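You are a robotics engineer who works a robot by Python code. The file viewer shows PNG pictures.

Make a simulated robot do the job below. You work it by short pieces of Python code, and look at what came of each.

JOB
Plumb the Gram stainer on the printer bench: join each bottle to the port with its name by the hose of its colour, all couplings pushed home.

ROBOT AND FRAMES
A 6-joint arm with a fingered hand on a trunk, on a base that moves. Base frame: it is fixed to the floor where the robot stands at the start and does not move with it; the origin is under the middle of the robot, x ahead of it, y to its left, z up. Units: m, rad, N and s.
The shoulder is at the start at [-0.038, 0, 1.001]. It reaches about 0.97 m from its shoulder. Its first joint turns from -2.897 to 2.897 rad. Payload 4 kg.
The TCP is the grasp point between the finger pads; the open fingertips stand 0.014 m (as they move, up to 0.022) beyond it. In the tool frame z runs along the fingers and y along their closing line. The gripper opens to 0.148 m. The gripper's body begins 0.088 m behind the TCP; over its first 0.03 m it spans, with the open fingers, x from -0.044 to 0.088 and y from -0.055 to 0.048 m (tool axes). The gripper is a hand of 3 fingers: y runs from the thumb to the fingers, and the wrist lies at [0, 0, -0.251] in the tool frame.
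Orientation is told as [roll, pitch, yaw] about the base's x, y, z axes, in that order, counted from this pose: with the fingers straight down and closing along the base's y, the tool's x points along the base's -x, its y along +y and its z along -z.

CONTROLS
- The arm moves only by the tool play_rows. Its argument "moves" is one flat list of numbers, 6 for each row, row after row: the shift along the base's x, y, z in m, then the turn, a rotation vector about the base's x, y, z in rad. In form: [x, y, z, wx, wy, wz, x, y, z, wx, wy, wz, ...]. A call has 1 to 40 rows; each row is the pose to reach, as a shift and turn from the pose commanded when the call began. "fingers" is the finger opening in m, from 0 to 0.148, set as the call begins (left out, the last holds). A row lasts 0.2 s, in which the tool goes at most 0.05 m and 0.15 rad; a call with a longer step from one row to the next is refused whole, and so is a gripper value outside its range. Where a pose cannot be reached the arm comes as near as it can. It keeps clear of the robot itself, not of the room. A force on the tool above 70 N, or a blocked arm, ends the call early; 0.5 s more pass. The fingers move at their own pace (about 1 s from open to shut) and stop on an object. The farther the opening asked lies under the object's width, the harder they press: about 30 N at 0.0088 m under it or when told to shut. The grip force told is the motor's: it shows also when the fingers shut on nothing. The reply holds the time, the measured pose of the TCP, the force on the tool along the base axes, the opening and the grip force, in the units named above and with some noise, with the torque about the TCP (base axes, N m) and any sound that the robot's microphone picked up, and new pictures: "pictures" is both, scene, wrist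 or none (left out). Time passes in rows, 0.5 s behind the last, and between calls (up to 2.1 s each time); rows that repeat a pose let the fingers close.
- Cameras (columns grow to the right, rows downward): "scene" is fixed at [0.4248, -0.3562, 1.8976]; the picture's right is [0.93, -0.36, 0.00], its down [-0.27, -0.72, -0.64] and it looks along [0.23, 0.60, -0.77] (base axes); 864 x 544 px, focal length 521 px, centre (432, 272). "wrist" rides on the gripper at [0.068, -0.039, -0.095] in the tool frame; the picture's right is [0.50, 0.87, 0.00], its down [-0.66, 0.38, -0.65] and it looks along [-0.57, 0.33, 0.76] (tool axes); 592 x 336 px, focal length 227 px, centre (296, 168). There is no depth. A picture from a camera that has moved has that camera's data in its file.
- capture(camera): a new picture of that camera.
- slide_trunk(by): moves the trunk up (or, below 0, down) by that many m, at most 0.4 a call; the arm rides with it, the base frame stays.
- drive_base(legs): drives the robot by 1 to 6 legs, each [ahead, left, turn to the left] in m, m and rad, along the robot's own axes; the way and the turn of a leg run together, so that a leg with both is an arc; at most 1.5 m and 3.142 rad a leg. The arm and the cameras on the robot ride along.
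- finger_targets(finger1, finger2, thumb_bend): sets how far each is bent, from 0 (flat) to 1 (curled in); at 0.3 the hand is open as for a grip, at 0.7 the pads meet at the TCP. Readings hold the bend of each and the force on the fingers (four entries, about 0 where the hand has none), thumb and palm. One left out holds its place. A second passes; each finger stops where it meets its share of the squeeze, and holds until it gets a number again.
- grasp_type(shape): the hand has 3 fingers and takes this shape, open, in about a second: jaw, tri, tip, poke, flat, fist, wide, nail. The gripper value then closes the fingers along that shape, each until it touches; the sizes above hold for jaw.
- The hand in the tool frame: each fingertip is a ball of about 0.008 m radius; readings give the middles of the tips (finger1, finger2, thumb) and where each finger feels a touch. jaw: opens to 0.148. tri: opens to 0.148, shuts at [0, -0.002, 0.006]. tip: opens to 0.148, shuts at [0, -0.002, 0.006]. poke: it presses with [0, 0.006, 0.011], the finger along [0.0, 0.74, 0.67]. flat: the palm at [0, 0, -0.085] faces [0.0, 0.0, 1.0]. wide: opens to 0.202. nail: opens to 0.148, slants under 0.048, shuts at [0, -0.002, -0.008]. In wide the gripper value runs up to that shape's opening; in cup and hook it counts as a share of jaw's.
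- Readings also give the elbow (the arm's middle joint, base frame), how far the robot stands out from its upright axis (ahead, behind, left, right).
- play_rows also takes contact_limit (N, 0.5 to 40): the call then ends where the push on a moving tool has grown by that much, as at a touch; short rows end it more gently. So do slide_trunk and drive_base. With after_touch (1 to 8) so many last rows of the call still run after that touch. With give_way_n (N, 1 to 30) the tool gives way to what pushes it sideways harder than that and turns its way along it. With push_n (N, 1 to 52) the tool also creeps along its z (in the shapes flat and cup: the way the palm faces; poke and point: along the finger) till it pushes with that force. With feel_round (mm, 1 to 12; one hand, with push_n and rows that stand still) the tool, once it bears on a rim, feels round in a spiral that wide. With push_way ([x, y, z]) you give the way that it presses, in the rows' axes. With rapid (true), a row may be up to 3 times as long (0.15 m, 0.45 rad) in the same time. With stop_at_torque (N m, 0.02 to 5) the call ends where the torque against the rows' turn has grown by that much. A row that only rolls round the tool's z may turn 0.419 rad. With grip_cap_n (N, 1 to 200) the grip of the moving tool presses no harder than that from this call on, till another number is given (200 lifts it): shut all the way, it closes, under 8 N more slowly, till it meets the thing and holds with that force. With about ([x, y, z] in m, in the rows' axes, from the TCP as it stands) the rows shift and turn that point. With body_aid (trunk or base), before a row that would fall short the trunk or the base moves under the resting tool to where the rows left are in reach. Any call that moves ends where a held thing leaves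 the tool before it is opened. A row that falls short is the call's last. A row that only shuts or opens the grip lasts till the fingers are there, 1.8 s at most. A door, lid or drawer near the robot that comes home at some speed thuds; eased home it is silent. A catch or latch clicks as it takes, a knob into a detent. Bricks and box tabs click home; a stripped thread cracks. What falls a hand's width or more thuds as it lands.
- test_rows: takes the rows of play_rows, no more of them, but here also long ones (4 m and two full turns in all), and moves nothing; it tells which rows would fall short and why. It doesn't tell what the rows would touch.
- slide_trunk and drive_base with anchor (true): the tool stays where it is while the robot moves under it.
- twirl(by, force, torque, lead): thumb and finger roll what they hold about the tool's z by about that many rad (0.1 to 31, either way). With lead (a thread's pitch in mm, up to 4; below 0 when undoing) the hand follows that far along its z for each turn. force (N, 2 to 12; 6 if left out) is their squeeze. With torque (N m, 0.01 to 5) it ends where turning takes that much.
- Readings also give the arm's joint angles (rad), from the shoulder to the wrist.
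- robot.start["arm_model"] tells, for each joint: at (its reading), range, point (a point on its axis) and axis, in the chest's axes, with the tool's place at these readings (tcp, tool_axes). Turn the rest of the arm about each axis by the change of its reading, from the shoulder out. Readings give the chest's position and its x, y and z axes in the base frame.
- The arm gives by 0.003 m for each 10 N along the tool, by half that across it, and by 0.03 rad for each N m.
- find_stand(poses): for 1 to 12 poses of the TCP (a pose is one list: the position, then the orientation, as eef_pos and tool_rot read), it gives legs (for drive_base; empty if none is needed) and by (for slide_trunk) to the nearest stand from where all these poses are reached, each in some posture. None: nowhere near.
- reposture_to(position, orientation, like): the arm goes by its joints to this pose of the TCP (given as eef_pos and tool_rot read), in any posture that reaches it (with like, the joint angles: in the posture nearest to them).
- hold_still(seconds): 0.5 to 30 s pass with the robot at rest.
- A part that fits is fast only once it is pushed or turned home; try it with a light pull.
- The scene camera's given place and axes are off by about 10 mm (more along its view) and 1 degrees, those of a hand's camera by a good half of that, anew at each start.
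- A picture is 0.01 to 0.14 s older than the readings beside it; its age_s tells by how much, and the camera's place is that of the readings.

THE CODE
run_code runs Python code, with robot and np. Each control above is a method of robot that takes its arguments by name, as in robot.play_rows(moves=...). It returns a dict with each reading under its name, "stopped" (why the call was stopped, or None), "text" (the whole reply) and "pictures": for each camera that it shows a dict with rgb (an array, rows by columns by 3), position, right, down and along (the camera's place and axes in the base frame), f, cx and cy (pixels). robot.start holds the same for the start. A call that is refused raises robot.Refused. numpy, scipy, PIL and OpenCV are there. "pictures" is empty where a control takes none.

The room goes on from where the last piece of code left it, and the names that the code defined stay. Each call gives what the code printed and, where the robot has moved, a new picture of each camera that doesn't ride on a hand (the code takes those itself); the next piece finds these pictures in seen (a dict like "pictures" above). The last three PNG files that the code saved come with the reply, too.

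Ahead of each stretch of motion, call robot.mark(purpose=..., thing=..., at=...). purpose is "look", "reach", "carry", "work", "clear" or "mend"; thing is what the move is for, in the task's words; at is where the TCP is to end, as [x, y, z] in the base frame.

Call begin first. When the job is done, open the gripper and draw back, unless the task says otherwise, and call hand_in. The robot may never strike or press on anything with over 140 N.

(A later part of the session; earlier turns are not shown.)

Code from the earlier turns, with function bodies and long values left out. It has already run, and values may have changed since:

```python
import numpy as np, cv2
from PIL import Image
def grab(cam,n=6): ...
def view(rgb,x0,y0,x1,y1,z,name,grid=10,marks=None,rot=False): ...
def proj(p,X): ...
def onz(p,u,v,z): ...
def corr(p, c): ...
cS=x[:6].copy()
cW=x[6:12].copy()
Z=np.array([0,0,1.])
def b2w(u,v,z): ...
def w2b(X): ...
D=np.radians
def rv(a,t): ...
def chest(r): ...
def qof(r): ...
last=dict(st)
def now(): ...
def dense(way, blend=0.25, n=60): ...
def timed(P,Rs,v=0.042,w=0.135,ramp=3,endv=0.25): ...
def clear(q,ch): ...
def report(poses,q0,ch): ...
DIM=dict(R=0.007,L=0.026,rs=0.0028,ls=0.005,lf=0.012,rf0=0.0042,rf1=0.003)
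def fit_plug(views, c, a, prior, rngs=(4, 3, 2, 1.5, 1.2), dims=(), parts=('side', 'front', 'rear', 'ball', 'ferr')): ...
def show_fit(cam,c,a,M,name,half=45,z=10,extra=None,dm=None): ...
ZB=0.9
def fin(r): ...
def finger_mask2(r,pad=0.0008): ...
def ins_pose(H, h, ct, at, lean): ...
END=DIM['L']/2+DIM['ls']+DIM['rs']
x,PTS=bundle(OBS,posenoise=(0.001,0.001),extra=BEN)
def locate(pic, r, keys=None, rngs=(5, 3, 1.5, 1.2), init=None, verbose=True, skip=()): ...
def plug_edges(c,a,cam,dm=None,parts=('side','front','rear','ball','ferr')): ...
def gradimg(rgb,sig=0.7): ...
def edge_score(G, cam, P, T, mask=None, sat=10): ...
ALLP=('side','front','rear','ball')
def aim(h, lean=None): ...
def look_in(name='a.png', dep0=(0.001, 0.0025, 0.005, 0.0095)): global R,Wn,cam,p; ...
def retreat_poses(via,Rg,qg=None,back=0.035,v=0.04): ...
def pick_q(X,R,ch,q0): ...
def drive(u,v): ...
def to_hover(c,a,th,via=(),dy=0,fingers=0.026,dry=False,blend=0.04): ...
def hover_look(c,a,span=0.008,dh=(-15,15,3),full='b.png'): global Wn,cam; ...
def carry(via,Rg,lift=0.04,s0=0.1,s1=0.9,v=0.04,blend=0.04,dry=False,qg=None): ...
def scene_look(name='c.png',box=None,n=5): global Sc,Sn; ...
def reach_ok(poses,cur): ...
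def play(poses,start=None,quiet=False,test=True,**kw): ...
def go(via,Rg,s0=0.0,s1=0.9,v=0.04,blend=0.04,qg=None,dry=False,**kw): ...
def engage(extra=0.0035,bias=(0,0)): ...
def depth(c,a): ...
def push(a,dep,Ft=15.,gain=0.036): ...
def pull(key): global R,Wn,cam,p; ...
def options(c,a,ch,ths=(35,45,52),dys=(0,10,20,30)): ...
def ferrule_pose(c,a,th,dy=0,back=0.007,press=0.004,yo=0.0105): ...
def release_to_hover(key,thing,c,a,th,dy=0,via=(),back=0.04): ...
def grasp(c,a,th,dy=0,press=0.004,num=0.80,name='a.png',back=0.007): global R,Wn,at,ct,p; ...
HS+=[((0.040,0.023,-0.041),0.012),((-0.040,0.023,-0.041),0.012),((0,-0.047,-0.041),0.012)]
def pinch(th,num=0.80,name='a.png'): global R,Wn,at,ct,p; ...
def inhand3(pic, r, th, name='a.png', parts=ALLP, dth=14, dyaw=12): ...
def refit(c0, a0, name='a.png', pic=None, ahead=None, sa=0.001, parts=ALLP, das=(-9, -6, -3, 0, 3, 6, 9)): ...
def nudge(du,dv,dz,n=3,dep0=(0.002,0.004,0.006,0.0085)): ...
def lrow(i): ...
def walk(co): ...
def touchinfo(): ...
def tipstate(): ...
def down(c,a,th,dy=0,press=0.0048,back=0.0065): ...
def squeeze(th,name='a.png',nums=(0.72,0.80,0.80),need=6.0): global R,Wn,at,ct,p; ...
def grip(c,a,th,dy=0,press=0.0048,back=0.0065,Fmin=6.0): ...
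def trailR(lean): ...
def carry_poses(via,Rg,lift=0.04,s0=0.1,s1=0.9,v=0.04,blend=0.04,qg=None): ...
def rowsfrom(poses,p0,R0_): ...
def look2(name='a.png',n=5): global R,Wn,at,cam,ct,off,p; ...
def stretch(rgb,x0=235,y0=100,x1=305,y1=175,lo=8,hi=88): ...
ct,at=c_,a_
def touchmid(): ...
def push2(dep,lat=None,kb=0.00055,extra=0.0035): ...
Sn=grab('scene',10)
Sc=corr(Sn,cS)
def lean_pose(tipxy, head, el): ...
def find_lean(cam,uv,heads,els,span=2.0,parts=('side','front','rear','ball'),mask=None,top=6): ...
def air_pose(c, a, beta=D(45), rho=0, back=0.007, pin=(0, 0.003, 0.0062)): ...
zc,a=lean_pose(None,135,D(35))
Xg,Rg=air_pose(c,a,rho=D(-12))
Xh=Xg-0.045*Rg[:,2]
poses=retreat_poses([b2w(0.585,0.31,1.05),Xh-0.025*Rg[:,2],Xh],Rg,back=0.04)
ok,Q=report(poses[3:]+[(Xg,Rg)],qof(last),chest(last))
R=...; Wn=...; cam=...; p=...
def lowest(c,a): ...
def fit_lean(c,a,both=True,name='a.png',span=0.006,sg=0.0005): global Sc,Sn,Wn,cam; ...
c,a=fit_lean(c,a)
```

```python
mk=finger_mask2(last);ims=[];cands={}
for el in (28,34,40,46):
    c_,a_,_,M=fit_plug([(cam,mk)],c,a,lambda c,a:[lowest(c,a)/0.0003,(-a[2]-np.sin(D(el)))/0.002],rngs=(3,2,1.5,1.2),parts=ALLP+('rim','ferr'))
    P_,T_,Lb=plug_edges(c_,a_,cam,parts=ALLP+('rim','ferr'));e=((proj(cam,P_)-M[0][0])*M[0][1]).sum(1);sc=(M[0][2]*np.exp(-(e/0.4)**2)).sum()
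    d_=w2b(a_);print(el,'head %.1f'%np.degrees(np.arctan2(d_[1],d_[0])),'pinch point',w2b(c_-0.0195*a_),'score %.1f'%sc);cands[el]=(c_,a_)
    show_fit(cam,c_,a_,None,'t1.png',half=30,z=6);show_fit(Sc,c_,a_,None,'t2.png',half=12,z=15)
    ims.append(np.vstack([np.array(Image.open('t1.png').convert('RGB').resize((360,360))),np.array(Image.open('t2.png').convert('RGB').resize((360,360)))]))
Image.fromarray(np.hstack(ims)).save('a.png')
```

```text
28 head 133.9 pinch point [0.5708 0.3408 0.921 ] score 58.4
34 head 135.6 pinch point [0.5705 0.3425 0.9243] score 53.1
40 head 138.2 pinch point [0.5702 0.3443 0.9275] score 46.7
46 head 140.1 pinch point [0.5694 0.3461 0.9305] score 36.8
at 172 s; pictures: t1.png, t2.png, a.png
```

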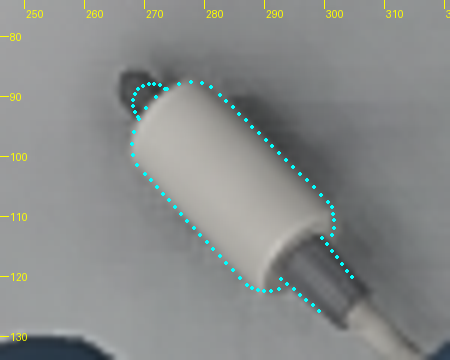

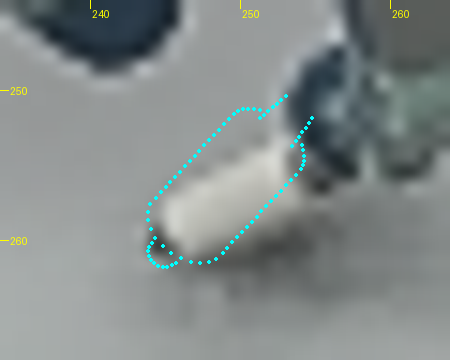

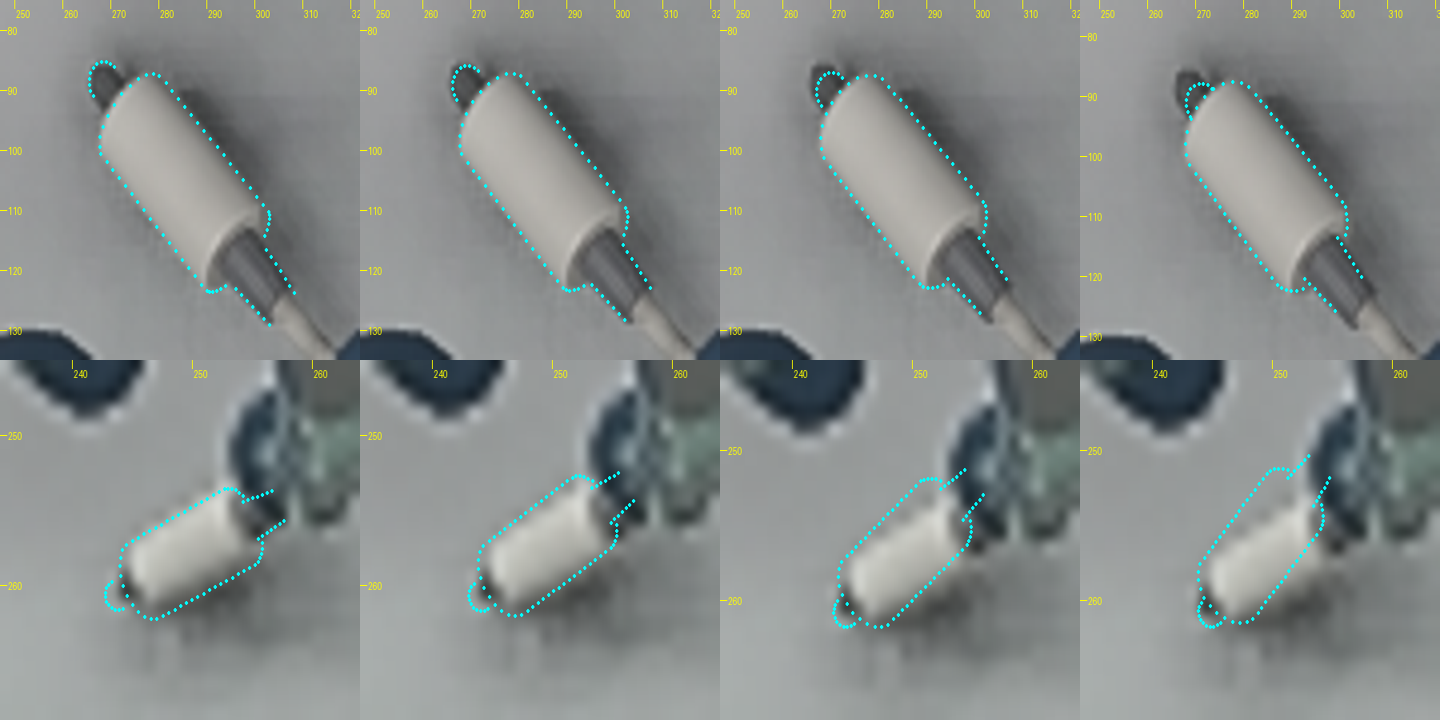

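```python
c=0.85*cands[28][0]+0.15*cands[34][0];a=0.85*cands[28][1]+0.15*cands[34][1];a/=np.linalg.norm(a)
Xg,Rg=air_pose(c,a,beta=D(46),rho=D(-14));cur=now()
poses=timed(*dense([cur,(Xg-0.014*Rg[:,2]+0.003*Rg[:,1],Rg),(Xg,Rg)],blend=0.1),v=0.016,ramp=2,endv=0.3);ok,Q=report(poses,qof(last),chest(last))
if ok:
    r=play(poses,start=cur);fin(r)
    Wn=grab('wrist',4);cam=corr(Wn,cW);c,a,_,M=fit_plug([(cam,finger_mask2(last))],c,a,lambda c_,a_:np.r_[lowest(c_,a_)/0.0005,(a_-a)/0.05],rngs=(3,2,1.5,1.2),parts=ALLP+('rim','ferr'))
    show_fit(cam,c,a,M[0],'a.png',half=40,z=9);p,R=now();print('ferrule in tool',R.T@(c-0.0195*a-p),R.T@a)
```

```text
rows 5 err 0.0000 margin [2.22 1.47 0.94 2.52 1.22 1.83] min|j6| 0.70 maxstep 0.07 clear 0.033 (part 8,row 2) qend [-0.62  0.59  1.62  0.34  0.7   1.02]
t 173.0 stop: None | uvz [0.5684 0.341  0.928 ] F [-0.2  0.1  0.2] w 0.0258 gf 0.2 ff [0.0, 0.0, 0.0, 0.0, 0.0, 0.0] q [-0.61  0.59  1.62  0.34  0.7   1.02]
 bend [0.63, 0.63, 0.63] tips [[0.0187, 0.0099, 0.0064], [-0.0197, 0.0113, 0.006], [0.0, -0.0212, 0.0056]] h [0.0236 0.0154 0.0279] touch None
ferrule in tool [0.0001 0.0027 0.0063] [ 0.0028 -0.7191  0.6949]
at 173 s; pictures: scene, a.png
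```

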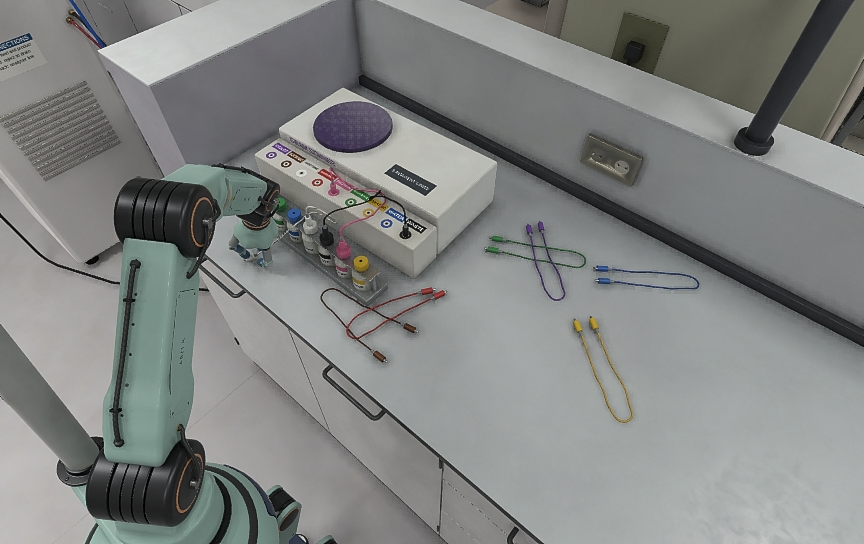

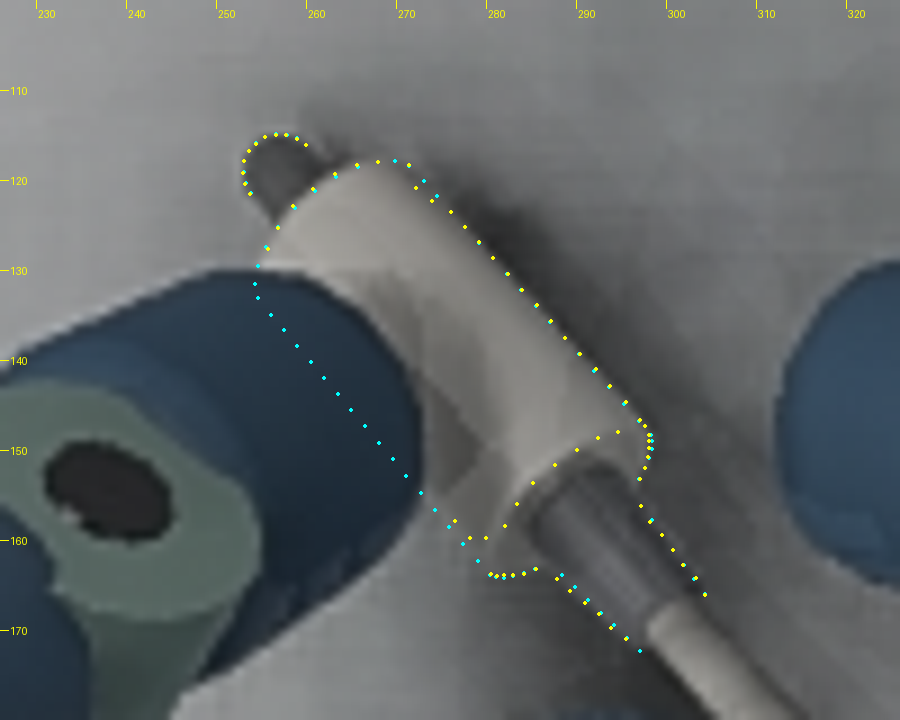

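```python
squeeze(D(45))
```

```text
t 174.2 stop: None | uvz [0.5699 0.3412 0.929 ] F [ 1.   0.2 -1.6] w 0.0094 gf 9.5 ff [9.5, 8.5, 0.0, 0.0, 0.4, 0.0] q [-0.61  0.59  1.62  0.34  0.7   1.02]
   > touch: [[0.0027, -0.0007, 0.0051], [-0.003, 0.0005, 0.0052], [0.0001, -0.0161, 0.0115]]
 bend [0.7, 0.7, 0.63] tips [[0.0085, 0.0011, 0.0047], [-0.008, 0.002, 0.0059], [0.0, -0.0212, 0.0056]] h [0.0262 0.0212 0.0288] touch [[0.0027, -0.0007, 0.0051], [-0.003, 0.0005, 0.0052], [0.0001, -0.0161, 0.0115]]
in hand c [-0.0013 -0.0155  0.0205] a [-0.0397 -0.6681  0.743 ] angle 42.0 rear ahead of tips 0.0102 axis off [-0.0007 -0.0018 -0.0017] edges 40.6 end [-0.0022 -0.0302  0.0368]
at 174 s; pictures: scene, a.png
```

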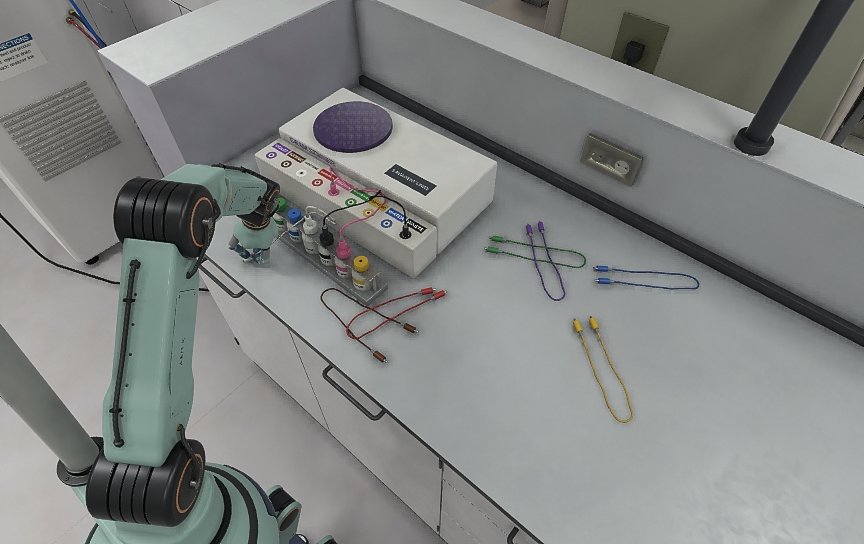

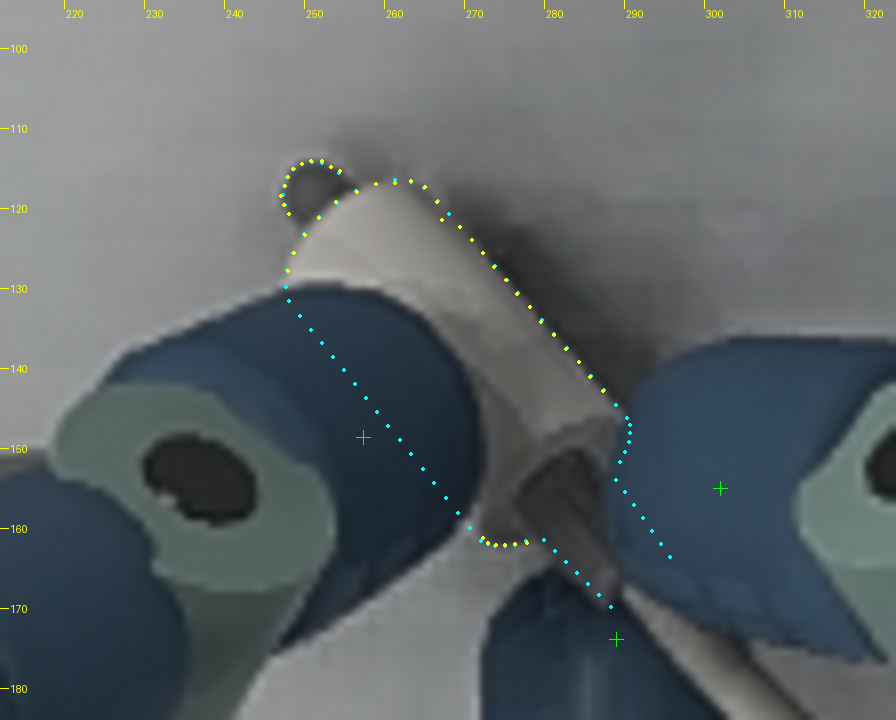

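```python
H=PTS['Pwhite'];SKIP=()
Xi,Ri=ins_pose(H,0.016,ct,at,D(188))
via=[b2w(0.60,0.30,1.09),b2w(0.68,0.285,1.17),b2w(0.755,0.365,1.16),Xi+0.045*Z,Xi]
robot.mark(purpose='carry',thing='white hose coupling to the ACETONE port',at=Xi.tolist())
r=carry(via,Ri,lift=0.03,s0=0.05,s1=0.75,blend=0.05);fin(r)
look2()
view(Wn['rgb'],0,0,592,336,2,'b.png',grid=40)
```

```text
rows 16 err 0.0000 margin [2.12 1.35 0.91 2.11 1.25 1.91] min|j6| 0.71 maxstep 0.12 clear 0.034 (part 8,row 0) qend [-0.74  0.71  1.1  -0.76  0.71  1.09]
t 178.0 stop: None | uvz [0.7794 0.3904 1.0773] F [0.2 0.6 0.3] w 0.0116 gf 8.4 ff [8.3, 8.0, 0.0, 0.0, 0.2, 0.0] q [-0.74  0.71  1.1  -0.76  0.71  1.09]
   > touch: [[0.0032, 0.0021, 0.004], [-0.0027, 0.0017, 0.0038], -]
 bend [0.7, 0.7, 0.63] tips [[0.0078, 0.0034, 0.0054], [-0.0078, 0.004, 0.005], [0.0, -0.0212, 0.0056]] h [0.1759 0.176  0.159 ] touch [[0.0032, 0.0021, 0.004], [-0.0027, 0.0017, 0.0038], None]
locate: shift [ 0.4 -1.5 -1.3] rot [-0.5 -0.1 -2.1] edges 115 med err 0.24
in hand c [-0.0024 -0.0138  0.0199] a [-0.0698 -0.661   0.7471] angle 41.5 rear ahead of tips 0.0102 pivot moved [-0.5  1.5 -0.6] score 24.2
end-H [ 1.15 -2.68 16.15] axis [ 0.008 -0.029 -1.   ]
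at 178 s; pictures: scene, a.png, b.png
```

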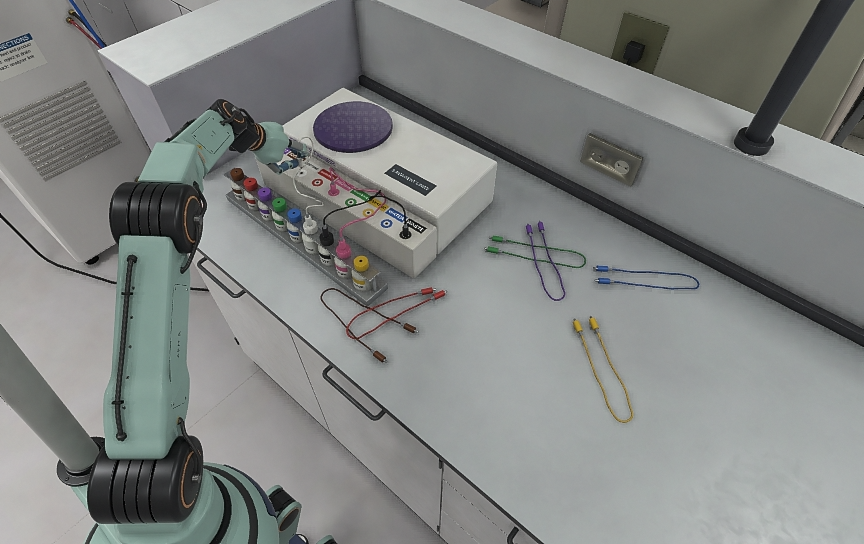

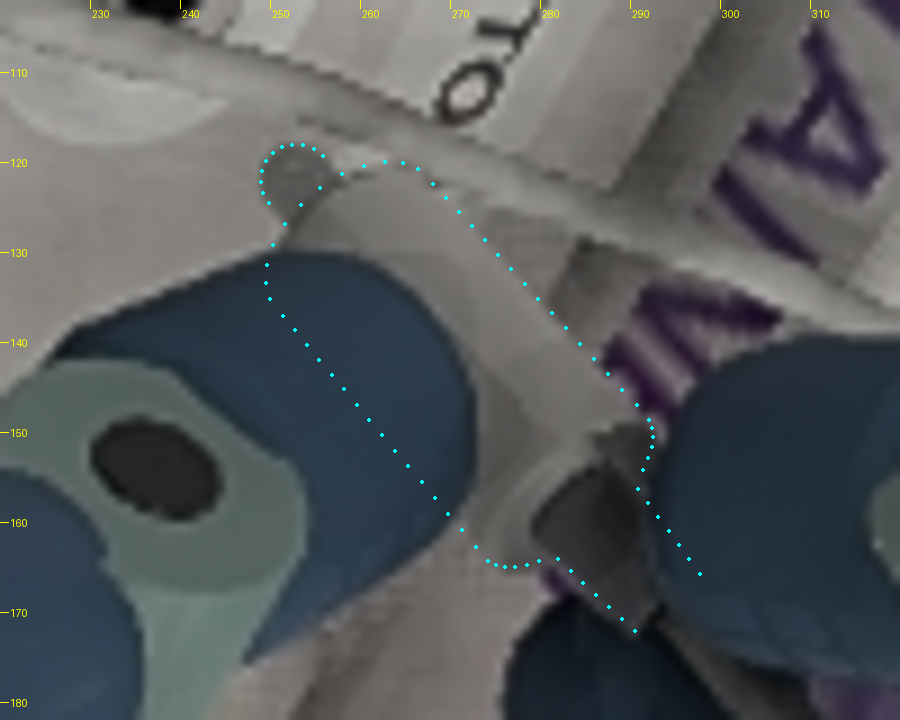

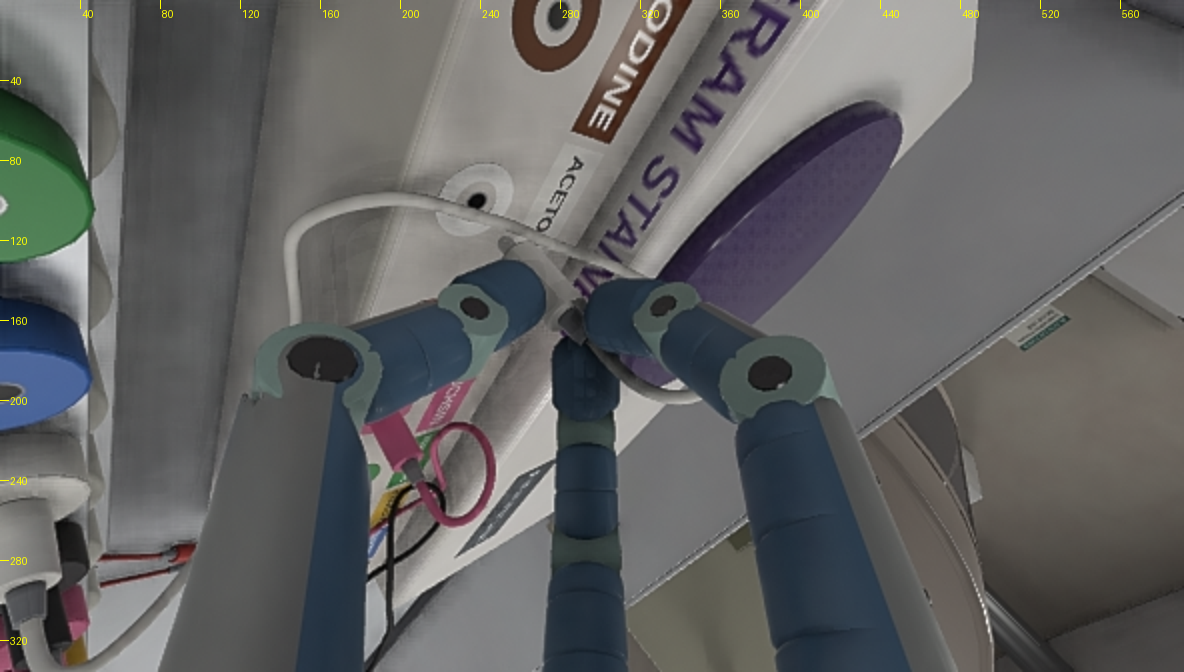

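```python
Sn=grab('scene',10);Sc=corr(Sn,cS);view(Sn['rgb'],270,125,345,225,10,'c.png',grid=10,marks=[proj(Sc,H)])
view(Wn['rgb'],130,70,340,200,6,'b.png',grid=10,marks=[proj(cam,H)])
```

```text
at 178 s; pictures: c.png, b.png
```

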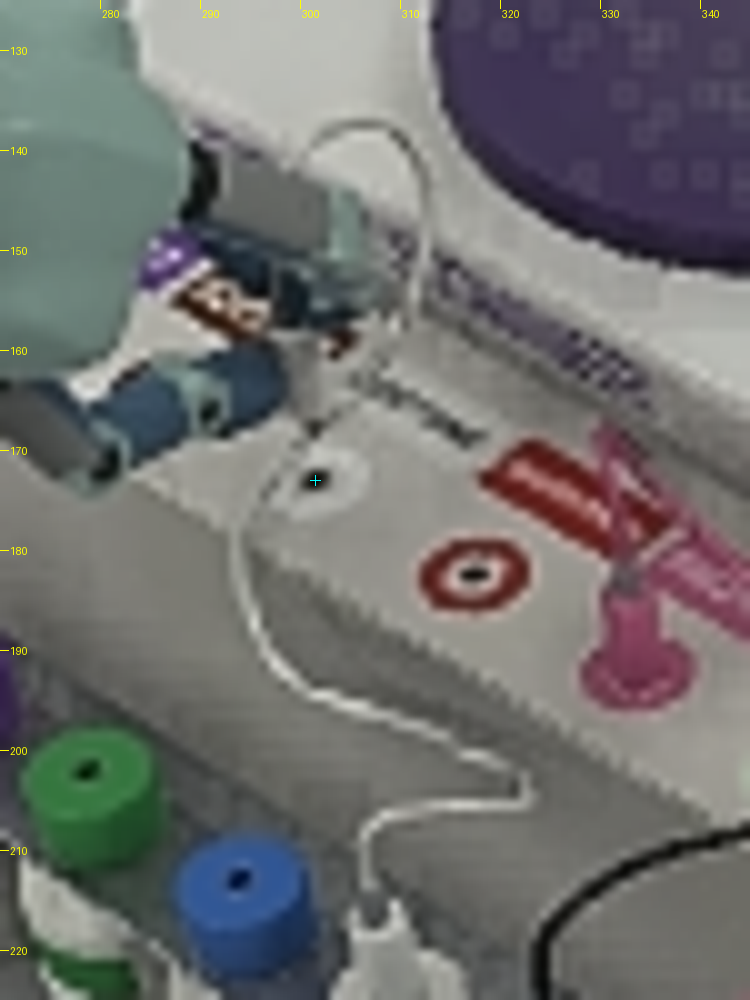

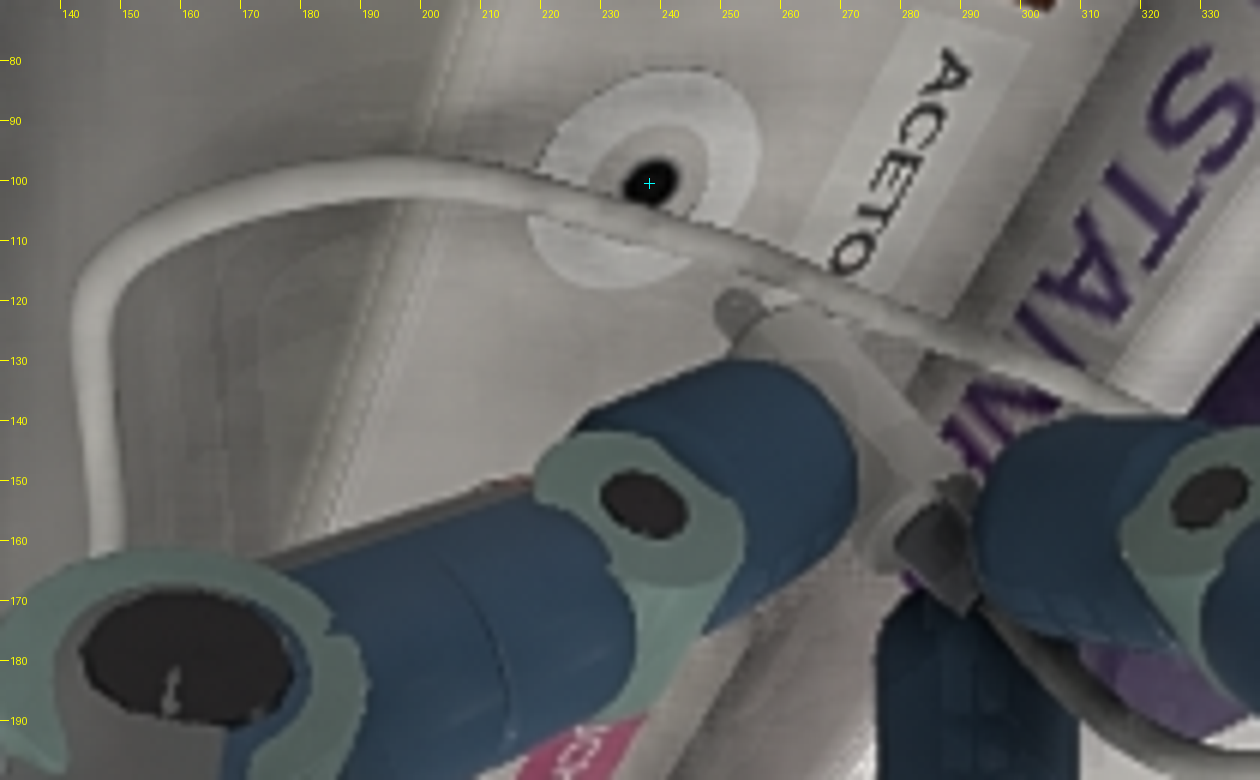

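```python
def tri_curve(Sc,SP,cam,WP,z0=0.92,z1=1.2):
    WPd=np.vstack([np.linspace(WP[i],WP[i+1],20) for i in range(len(WP)-1)]);out=[]
    zs=np.arange(z0,z1,0.0005)
    for s_ in SP:
        A=onz(Sc,s_[0],s_[1],z0);B_=onz(Sc,s_[0],s_[1],z1);X_=A+(B_-A)*((zs-z0)/(z1-z0))[:,None]
        uv=proj(cam,X_);d_=np.linalg.norm(uv[:,None]-WPd[None],axis=2).min(1);i_=d_.argmin();out.append((X_[i_],d_[i_]))
    return out
SP=np.array([[311,157],[308.5,161],[305,165],[301,168.5],[298.5,171.5],[296,175],[293.5,179],[294,185],[297,191]])
WP=np.array([[325,140],[300,130],[280,123],[260,115],[240,108],[220,103],[200,99.5],[180,101],[160,107],[148,115],[145,130],[148,160]],float)
for X_,d_ in tri_curve(Sc,SP,cam,WP): print((w2b(X_-H)*1e3).round(1),d_.round(1))
print('tip',w2b(p+R@(ct+END*at)-H)*1e3,proj(Sc,p+R@(ct+END*at)))
```

```text
[38.5  0.5 26.7] 0.5
[27.9 -0.6 21.2] 0.4
[15.4 -0.3 16.2] 0.2
[ 2.3  0.9 12.7] 0.4
[-7.   0.6  9.2] 0.3
[-17.1  -0.5   5.2] 0.5
[-28.5  -3.1   1.2] 0.7
[-37.7 -13.4  -6.3] 0.3
[-42.6 -27.8 -14.3] 0.2
tip [ 1.1543 -2.6789 16.1455] [301.3163 168.28  ]
at 178 s; pictures: none, as the robot has not moved
```

```python
X0,R2=aim(0.0)
def tipat(du,dv,dz): return (X0+b2w(du,dv,dz)*1e-3,R2)
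way=[(p,R),tipat(0,17,17),tipat(0,17,2),tipat(0,-13,2)]
poses=timed(*dense(way,blend=0.06),v=0.011,ramp=2,endv=0.5)
robot.mark(purpose='mend',thing='sweep the white hose off the ACETONE port',at=way[-1][0].tolist())
r=play(poses,start=(p,R));fin(r)
look2(name=None);view(Wn['rgb'],130,70,340,200,6,'b.png',grid=10,marks=[proj(cam,H)])
Sn=grab('scene',10);Sc=corr(Sn,cS);view(Sn['rgb'],270,125,345,225,10,'c.png',grid=10,marks=[proj(Sc,H)])
```

```text
t 179.7 stop: None | uvz [0.7781 0.3787 1.0629] F [ 0.5 -0.6 -0.6] w 0.0117 gf 8.3 ff [8.2, 7.8, 0.0, 0.0, 0.1, 0.0] q [-0.72  0.69  1.18 -0.76  0.64  1.12]
   > touch: [[0.0023, 0.0017, 0.0031], [-0.0034, 0.0024, 0.0041], -]
 bend [0.7, 0.7, 0.63] tips [[0.0078, 0.0034, 0.0054], [-0.0078, 0.004, 0.005], [0.0, -0.0212, 0.0056]] h [0.1616 0.1613 0.1447] touch [[0.0023, 0.0017, 0.0031], [-0.0034, 0.0024, 0.0041], None]
locate: shift [ 0.7 -2.6 -0.7] rot [-0.2  0.1 -1.7] edges 137 med err 0.28
in hand c [-0.0023 -0.0134  0.02  ] a [-0.0412 -0.6655  0.7453] angle 41.8 rear ahead of tips 0.0100 pivot moved [-0.5  0.5  0.1] score 23.0
end-H [ -0.09 -13.62   2.45] axis [-0.009  0.024 -1.   ]
at 180 s; pictures: scene, b.png, c.png
```

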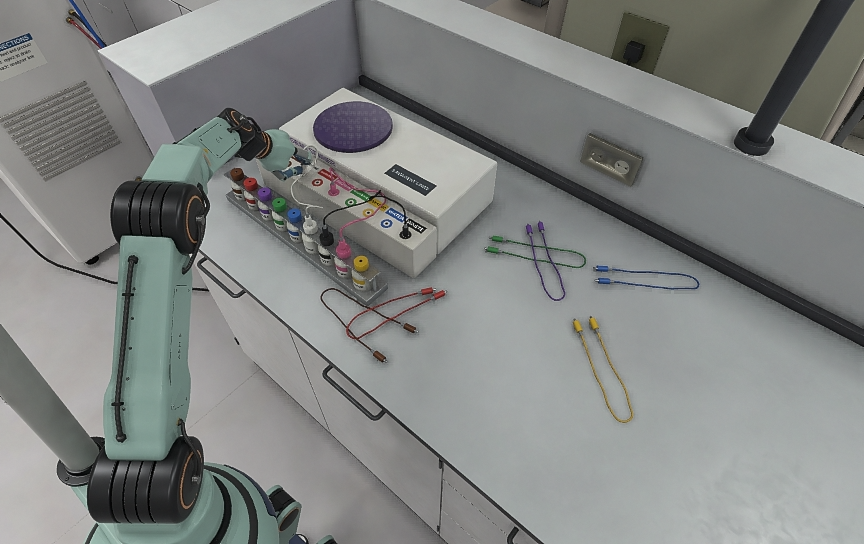

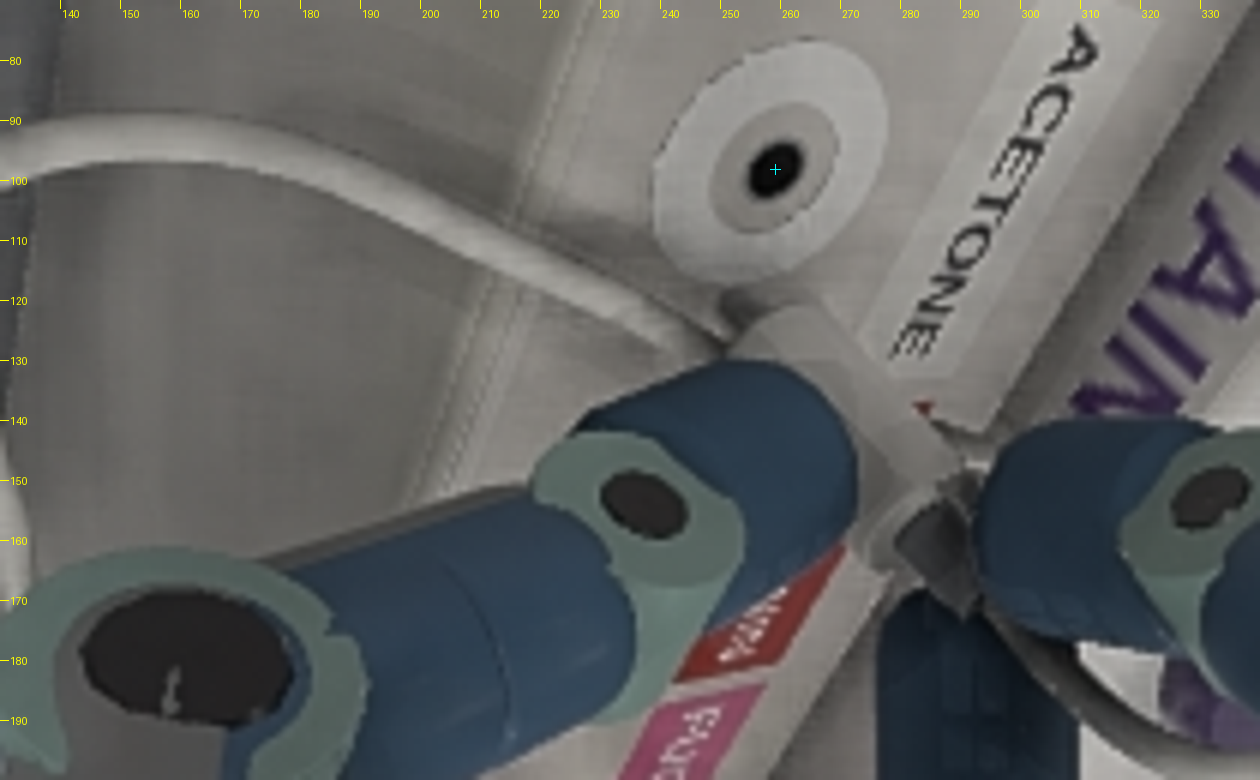

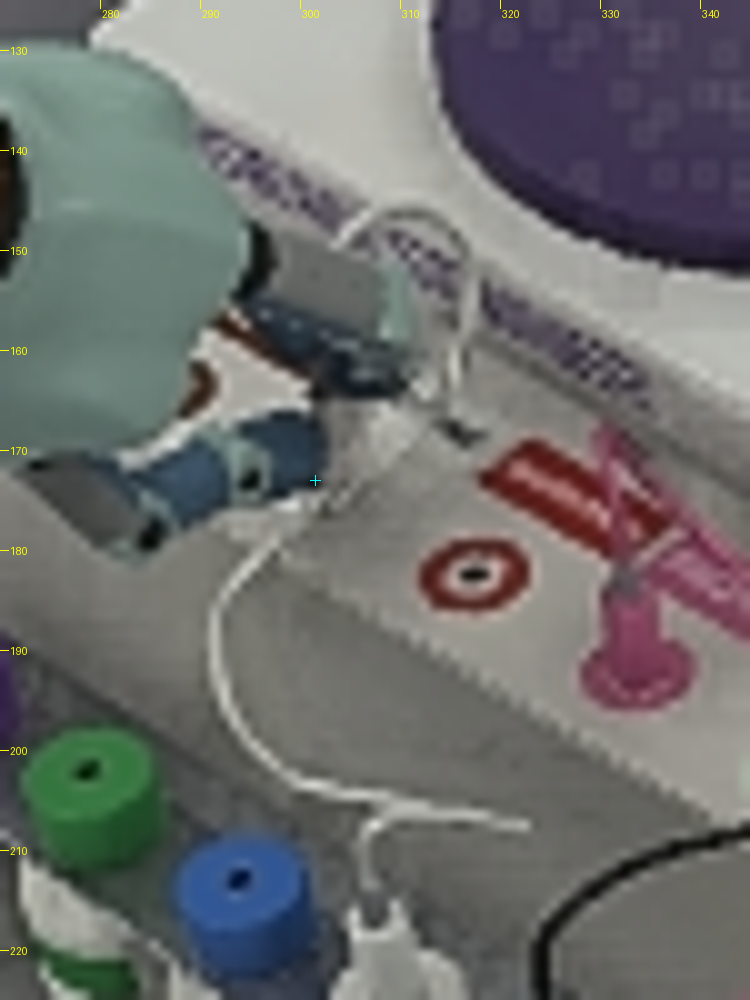

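```python
X1,R2=aim(0.002)
robot.mark(purpose='work',thing='push the white coupling into the ACETONE port',at=aim(-0.0085)[0].tolist())
poses=timed(*dense([(p,R),(X1,R2)],blend=0.0),v=0.008,ramp=1,endv=0.5)
r=play(poses,start=(p,R));fin(r)
look2(name=None);view(Wn['rgb'],130,70,340,200,6,'b.png',grid=10,marks=[proj(cam,H)])
Sn=grab('scene',10);Sc=corr(Sn,cS);view(Sn['rgb'],270,125,345,225,10,'c.png',grid=10,marks=[proj(Sc,H)])
```

```text
t 180.7 stop: None | uvz [0.7794 0.3932 1.0616] F [ 0.2  0.4 -0.7] w 0.0117 gf 8.2 ff [8.3, 7.9, 0.0, 0.0, 0.1, 0.0] q [-0.74  0.72  1.12 -0.78  0.69  1.13]
   > touch: [[0.0028, 0.0024, 0.0038], [-0.0032, 0.002, 0.0049], -]
 bend [0.7, 0.7, 0.63] tips [[0.0078, 0.0034, 0.0054], [-0.0078, 0.004, 0.005], [0.0, -0.0212, 0.0056]] h [0.1602 0.1603 0.1433] touch [[0.0028, 0.0024, 0.0038], [-0.0032, 0.002, 0.0049], None]
locate: shift [-0.8 -1.9 -0.6] rot [-0.3 -0.2 -2.3] edges 147 med err 0.23
in hand c [-0.0026 -0.0136  0.02  ] a [-0.0452 -0.6805  0.7314] angle 42.9 rear ahead of tips 0.0103 pivot moved [-0.2  0.1  0.3] score 28.8
end-H [-0.37  0.04  1.13] axis [-0.018 -0.007 -1.   ]
at 181 s; pictures: scene, b.png, c.png
```

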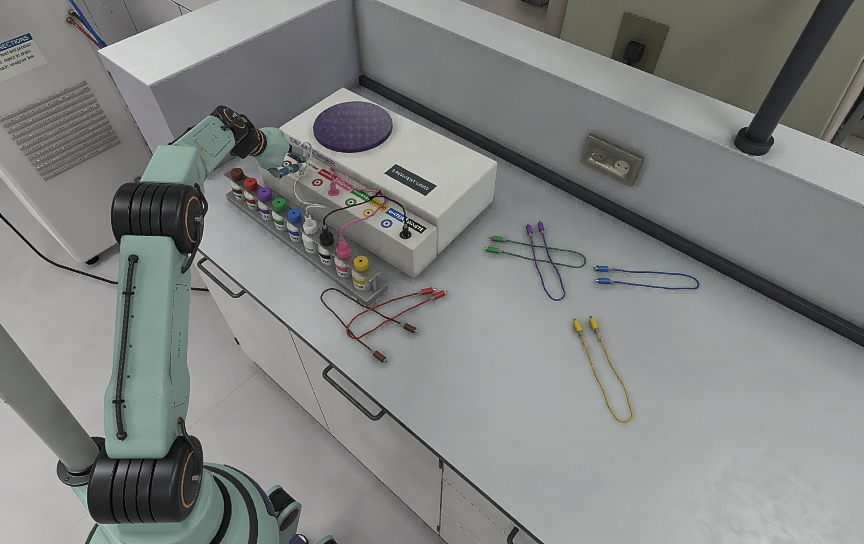

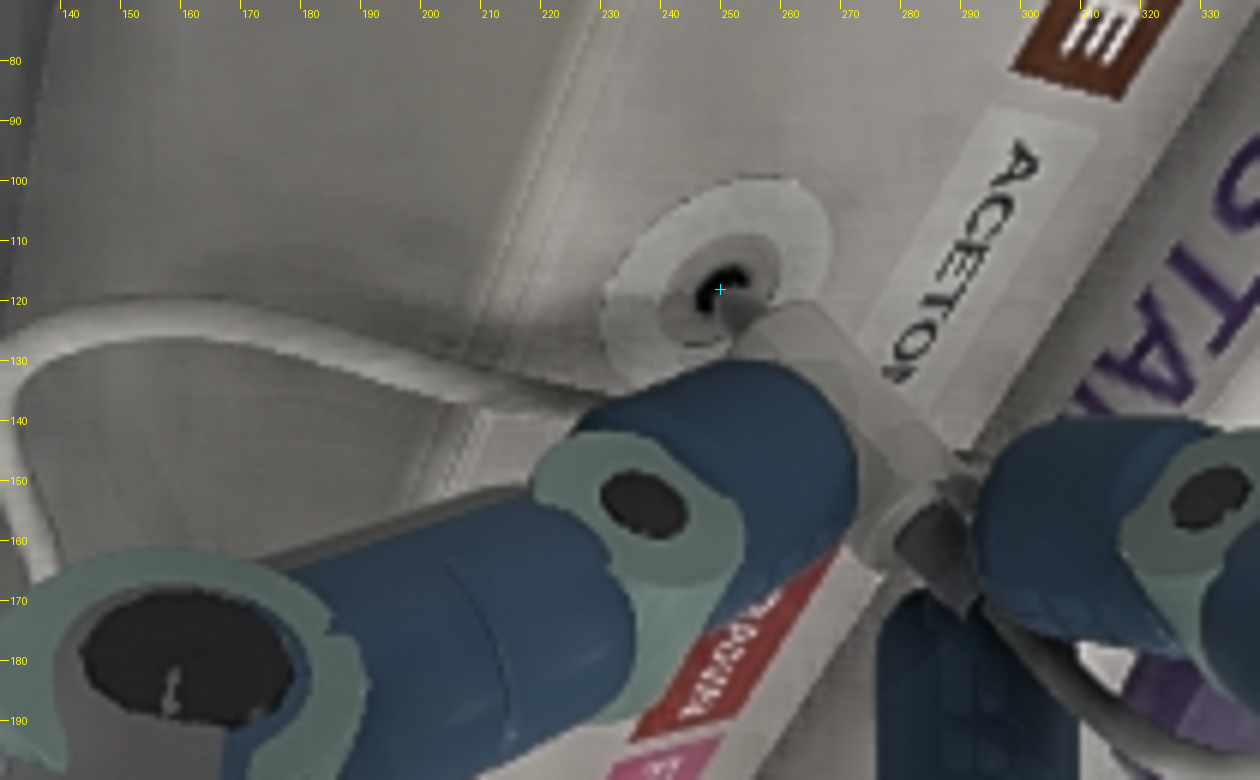

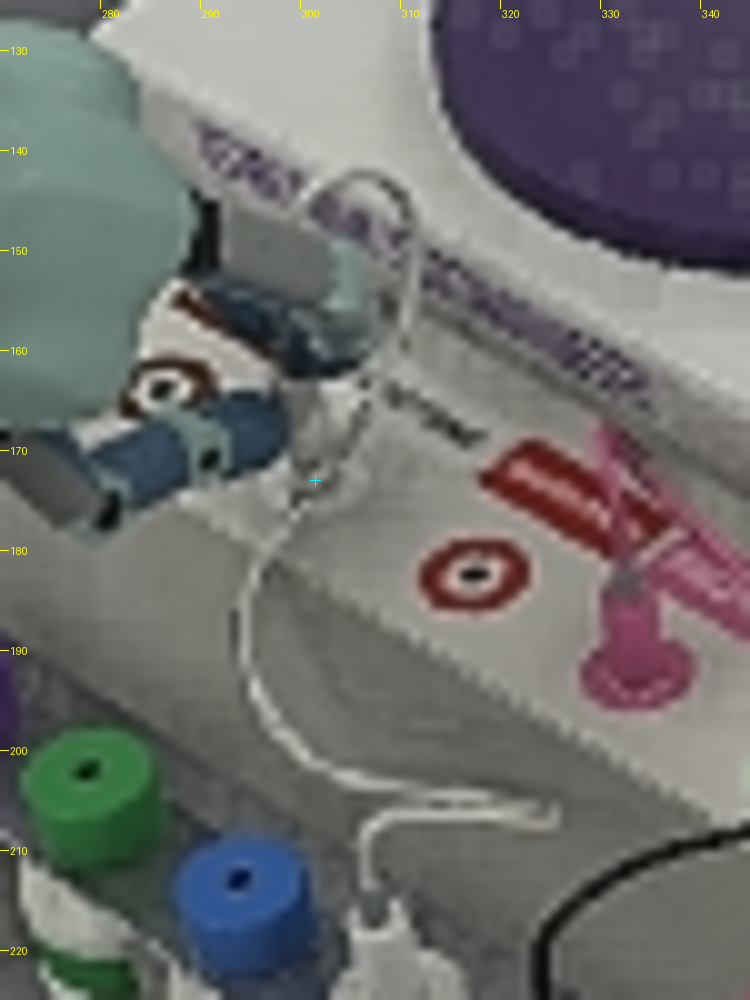

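```python
SP=np.array([[294.5,184],[296,181],[298,178.3],[300,176]])
WP=np.array([[140,126],[160,123],[180,127],[200,133.5],[212,136.5],[226,139.5],[250,143]],float)
for X_,d_ in tri_curve(Sc,SP,cam,WP): print((w2b(X_-H)*1e3).round(1),d_.round(1))
for s_ in ([302.5,173],[305,169],[307,165],[309.5,160]):
    print(s_,[(w2b(onz(Sc,s_[0],s_[1],H[2]+h_)-H)*1e3).round(1).tolist() for h_ in (0.005,0.01,0.015,0.02)])
view(np.clip((Sn['rgb'].astype(float)-70)*2.2,0,255).astype(np.uint8),285,155,320,190,26,'c.png',grid=5,marks=[proj(Sc,H)])
```

```text
[-35.7 -13.5  -4.3] 0.5
[-29.  -13.    0.7] 0.2
[-21.4 -12.7   4.2] 0.2
[-14.1 -12.5   6.7] 0.7
[302.5, 173] [[-1.5, -7.0, 5.0], [-4.7, -12.1, 10.0], [-7.9, -17.2, 15.0], [-11.2, -22.3, 20.0]]
[305, 169] [[12.6, -0.3, 5.0], [9.3, -5.4, 10.0], [6.0, -10.6, 15.0], [2.8, -15.7, 20.0]]
[307, 165] [[26.2, 7.5, 5.0], [22.8, 2.3, 10.0], [19.4, -2.9, 15.0], [16.1, -8.1, 20.0]]
[309.5, 160] [[43.3, 17.4, 5.0], [39.9, 12.2, 10.0], [36.4, 6.9, 15.0], [33.0, 1.7, 20.0]]
at 181 s; pictures: c.png
```

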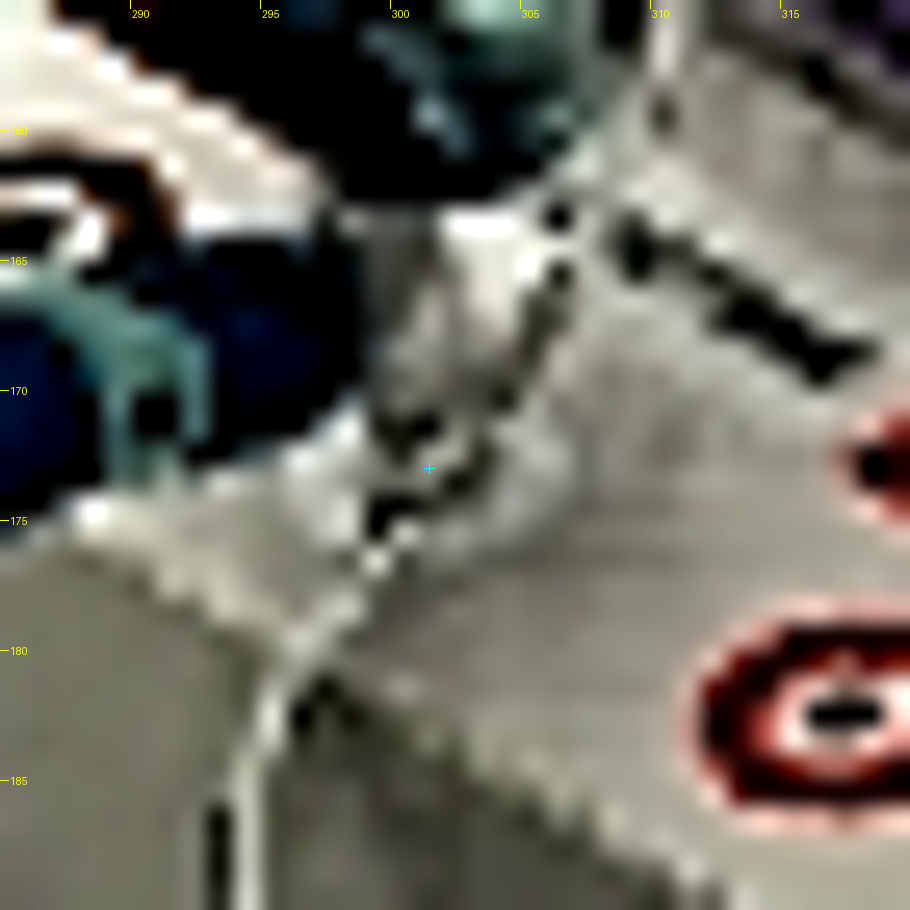

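```python
X2,R2=aim(0.0);hz=-R2[:,1]*[1,1,0];hz/=np.linalg.norm(hz)
poses=[(X2,R2),(X2-0.0023*Z,R2),(X2-0.0058*Z+0.0006*hz,R2)]
r=play(poses,start=(p,R),test=False);fin(r);c,a=look_in(dep0=(0.001,0.0025));touchinfo()
```

```text
t 181.6 stop: None | uvz [0.7763 0.3925 1.0581] F [ 0.4 -1.1  3.6] w 0.012 gf 9.1 ff [9.1, 8.7, 0.0, 0.0, 0.2, 0.0] q [-0.74  0.72  1.16 -0.84  0.66  1.19]
   > touch: [[0.0028, 0.0027, 0.0036], [-0.0037, 0.0033, 0.0036], -]
 bend [0.7, 0.7, 0.63] tips [[0.008, 0.0054, 0.0056], [-0.0083, 0.0054, 0.0048], [0.0, -0.0212, 0.0056]] h [0.1581 0.1579 0.1395] touch [[0.0028, 0.0027, 0.0036], [-0.0037, 0.0033, 0.0036], None]
locate: shift [ 1.3 -2.  -1. ] rot [ 0.1  0.2 -1.4] edges 159 med err 0.25
in socket: end-H [-0.2  -0.3  -1.81] axis [-0.095 -0.043 -0.995] by tips [-0.069 -0.028 -0.997] tips height 0.0432 score 7.4
  tips [ 3.1  1.3 43.2] touch [ 0.3  0.7 42.7] F [ 0.4 -1.1  3.6] torque about hole [0.055 0.021 0.005]
at 182 s; pictures: scene, a.png
```

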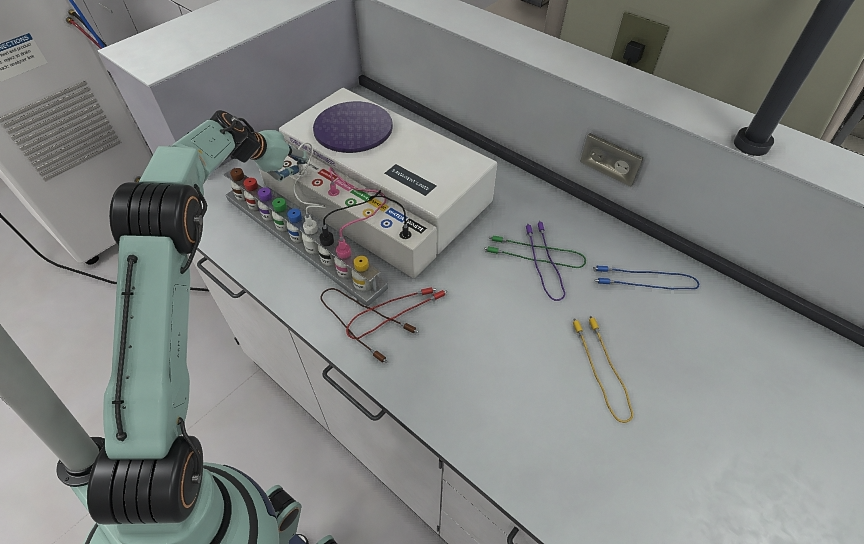

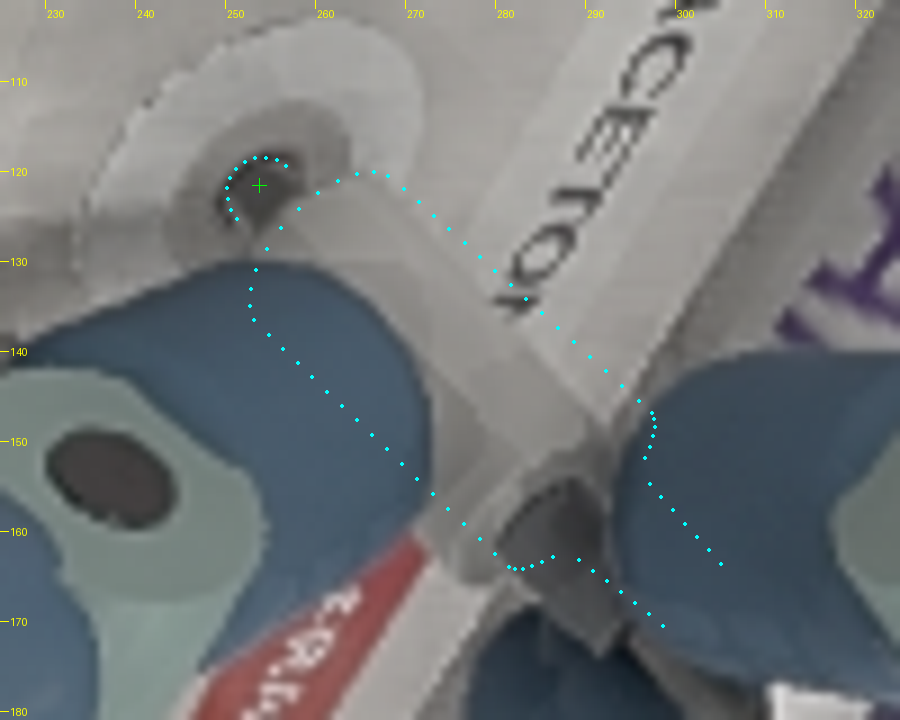

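```python
sn,c,a=nudge(-4.0,-0.9,-8.0,n=3,dep0=(0.002,0.004));touchinfo()
```

```text
t 182.7 stop: None | uvz [0.7726 0.3904 1.0539] F [-0.6  0.6  8.1] w 0.0141 gf 9.7 ff [10.0, 9.2, 0.0, 0.0, 0.0, 0.0] q [-0.75  0.71  1.2  -0.88  0.64  1.24]
   > touch: [[0.0037, 0.0055, 0.0046], [-0.0038, 0.0037, 0.005], -]
 bend [0.69, 0.7, 0.63] tips [[0.0086, 0.0067, 0.0053], [-0.0074, 0.0064, 0.005], [0.0, -0.0212, 0.0056]] h [0.1551 0.1543 0.1352] touch [[0.0037, 0.0055, 0.0046], [-0.0038, 0.0037, 0.005], None]
locate: shift [ 0.5 -1.2 -1.4] rot [ 0.2 -0.6 -2.7] edges 219 med err 0.20
in socket: end-H [ 0.29 -0.2  -3.99] axis [ 0.12   0.003 -0.993] by tips [ 0.016 -0.018 -1.   ] tips height 0.0395 score 24.5
  tips [-0.6  0.8 39.5] touch [-2.2  0.  38.4] F [-0.6  0.6  8.1] torque about hole [-0.03   0.027 -0.006]
at 183 s; pictures: scene, a.png
```

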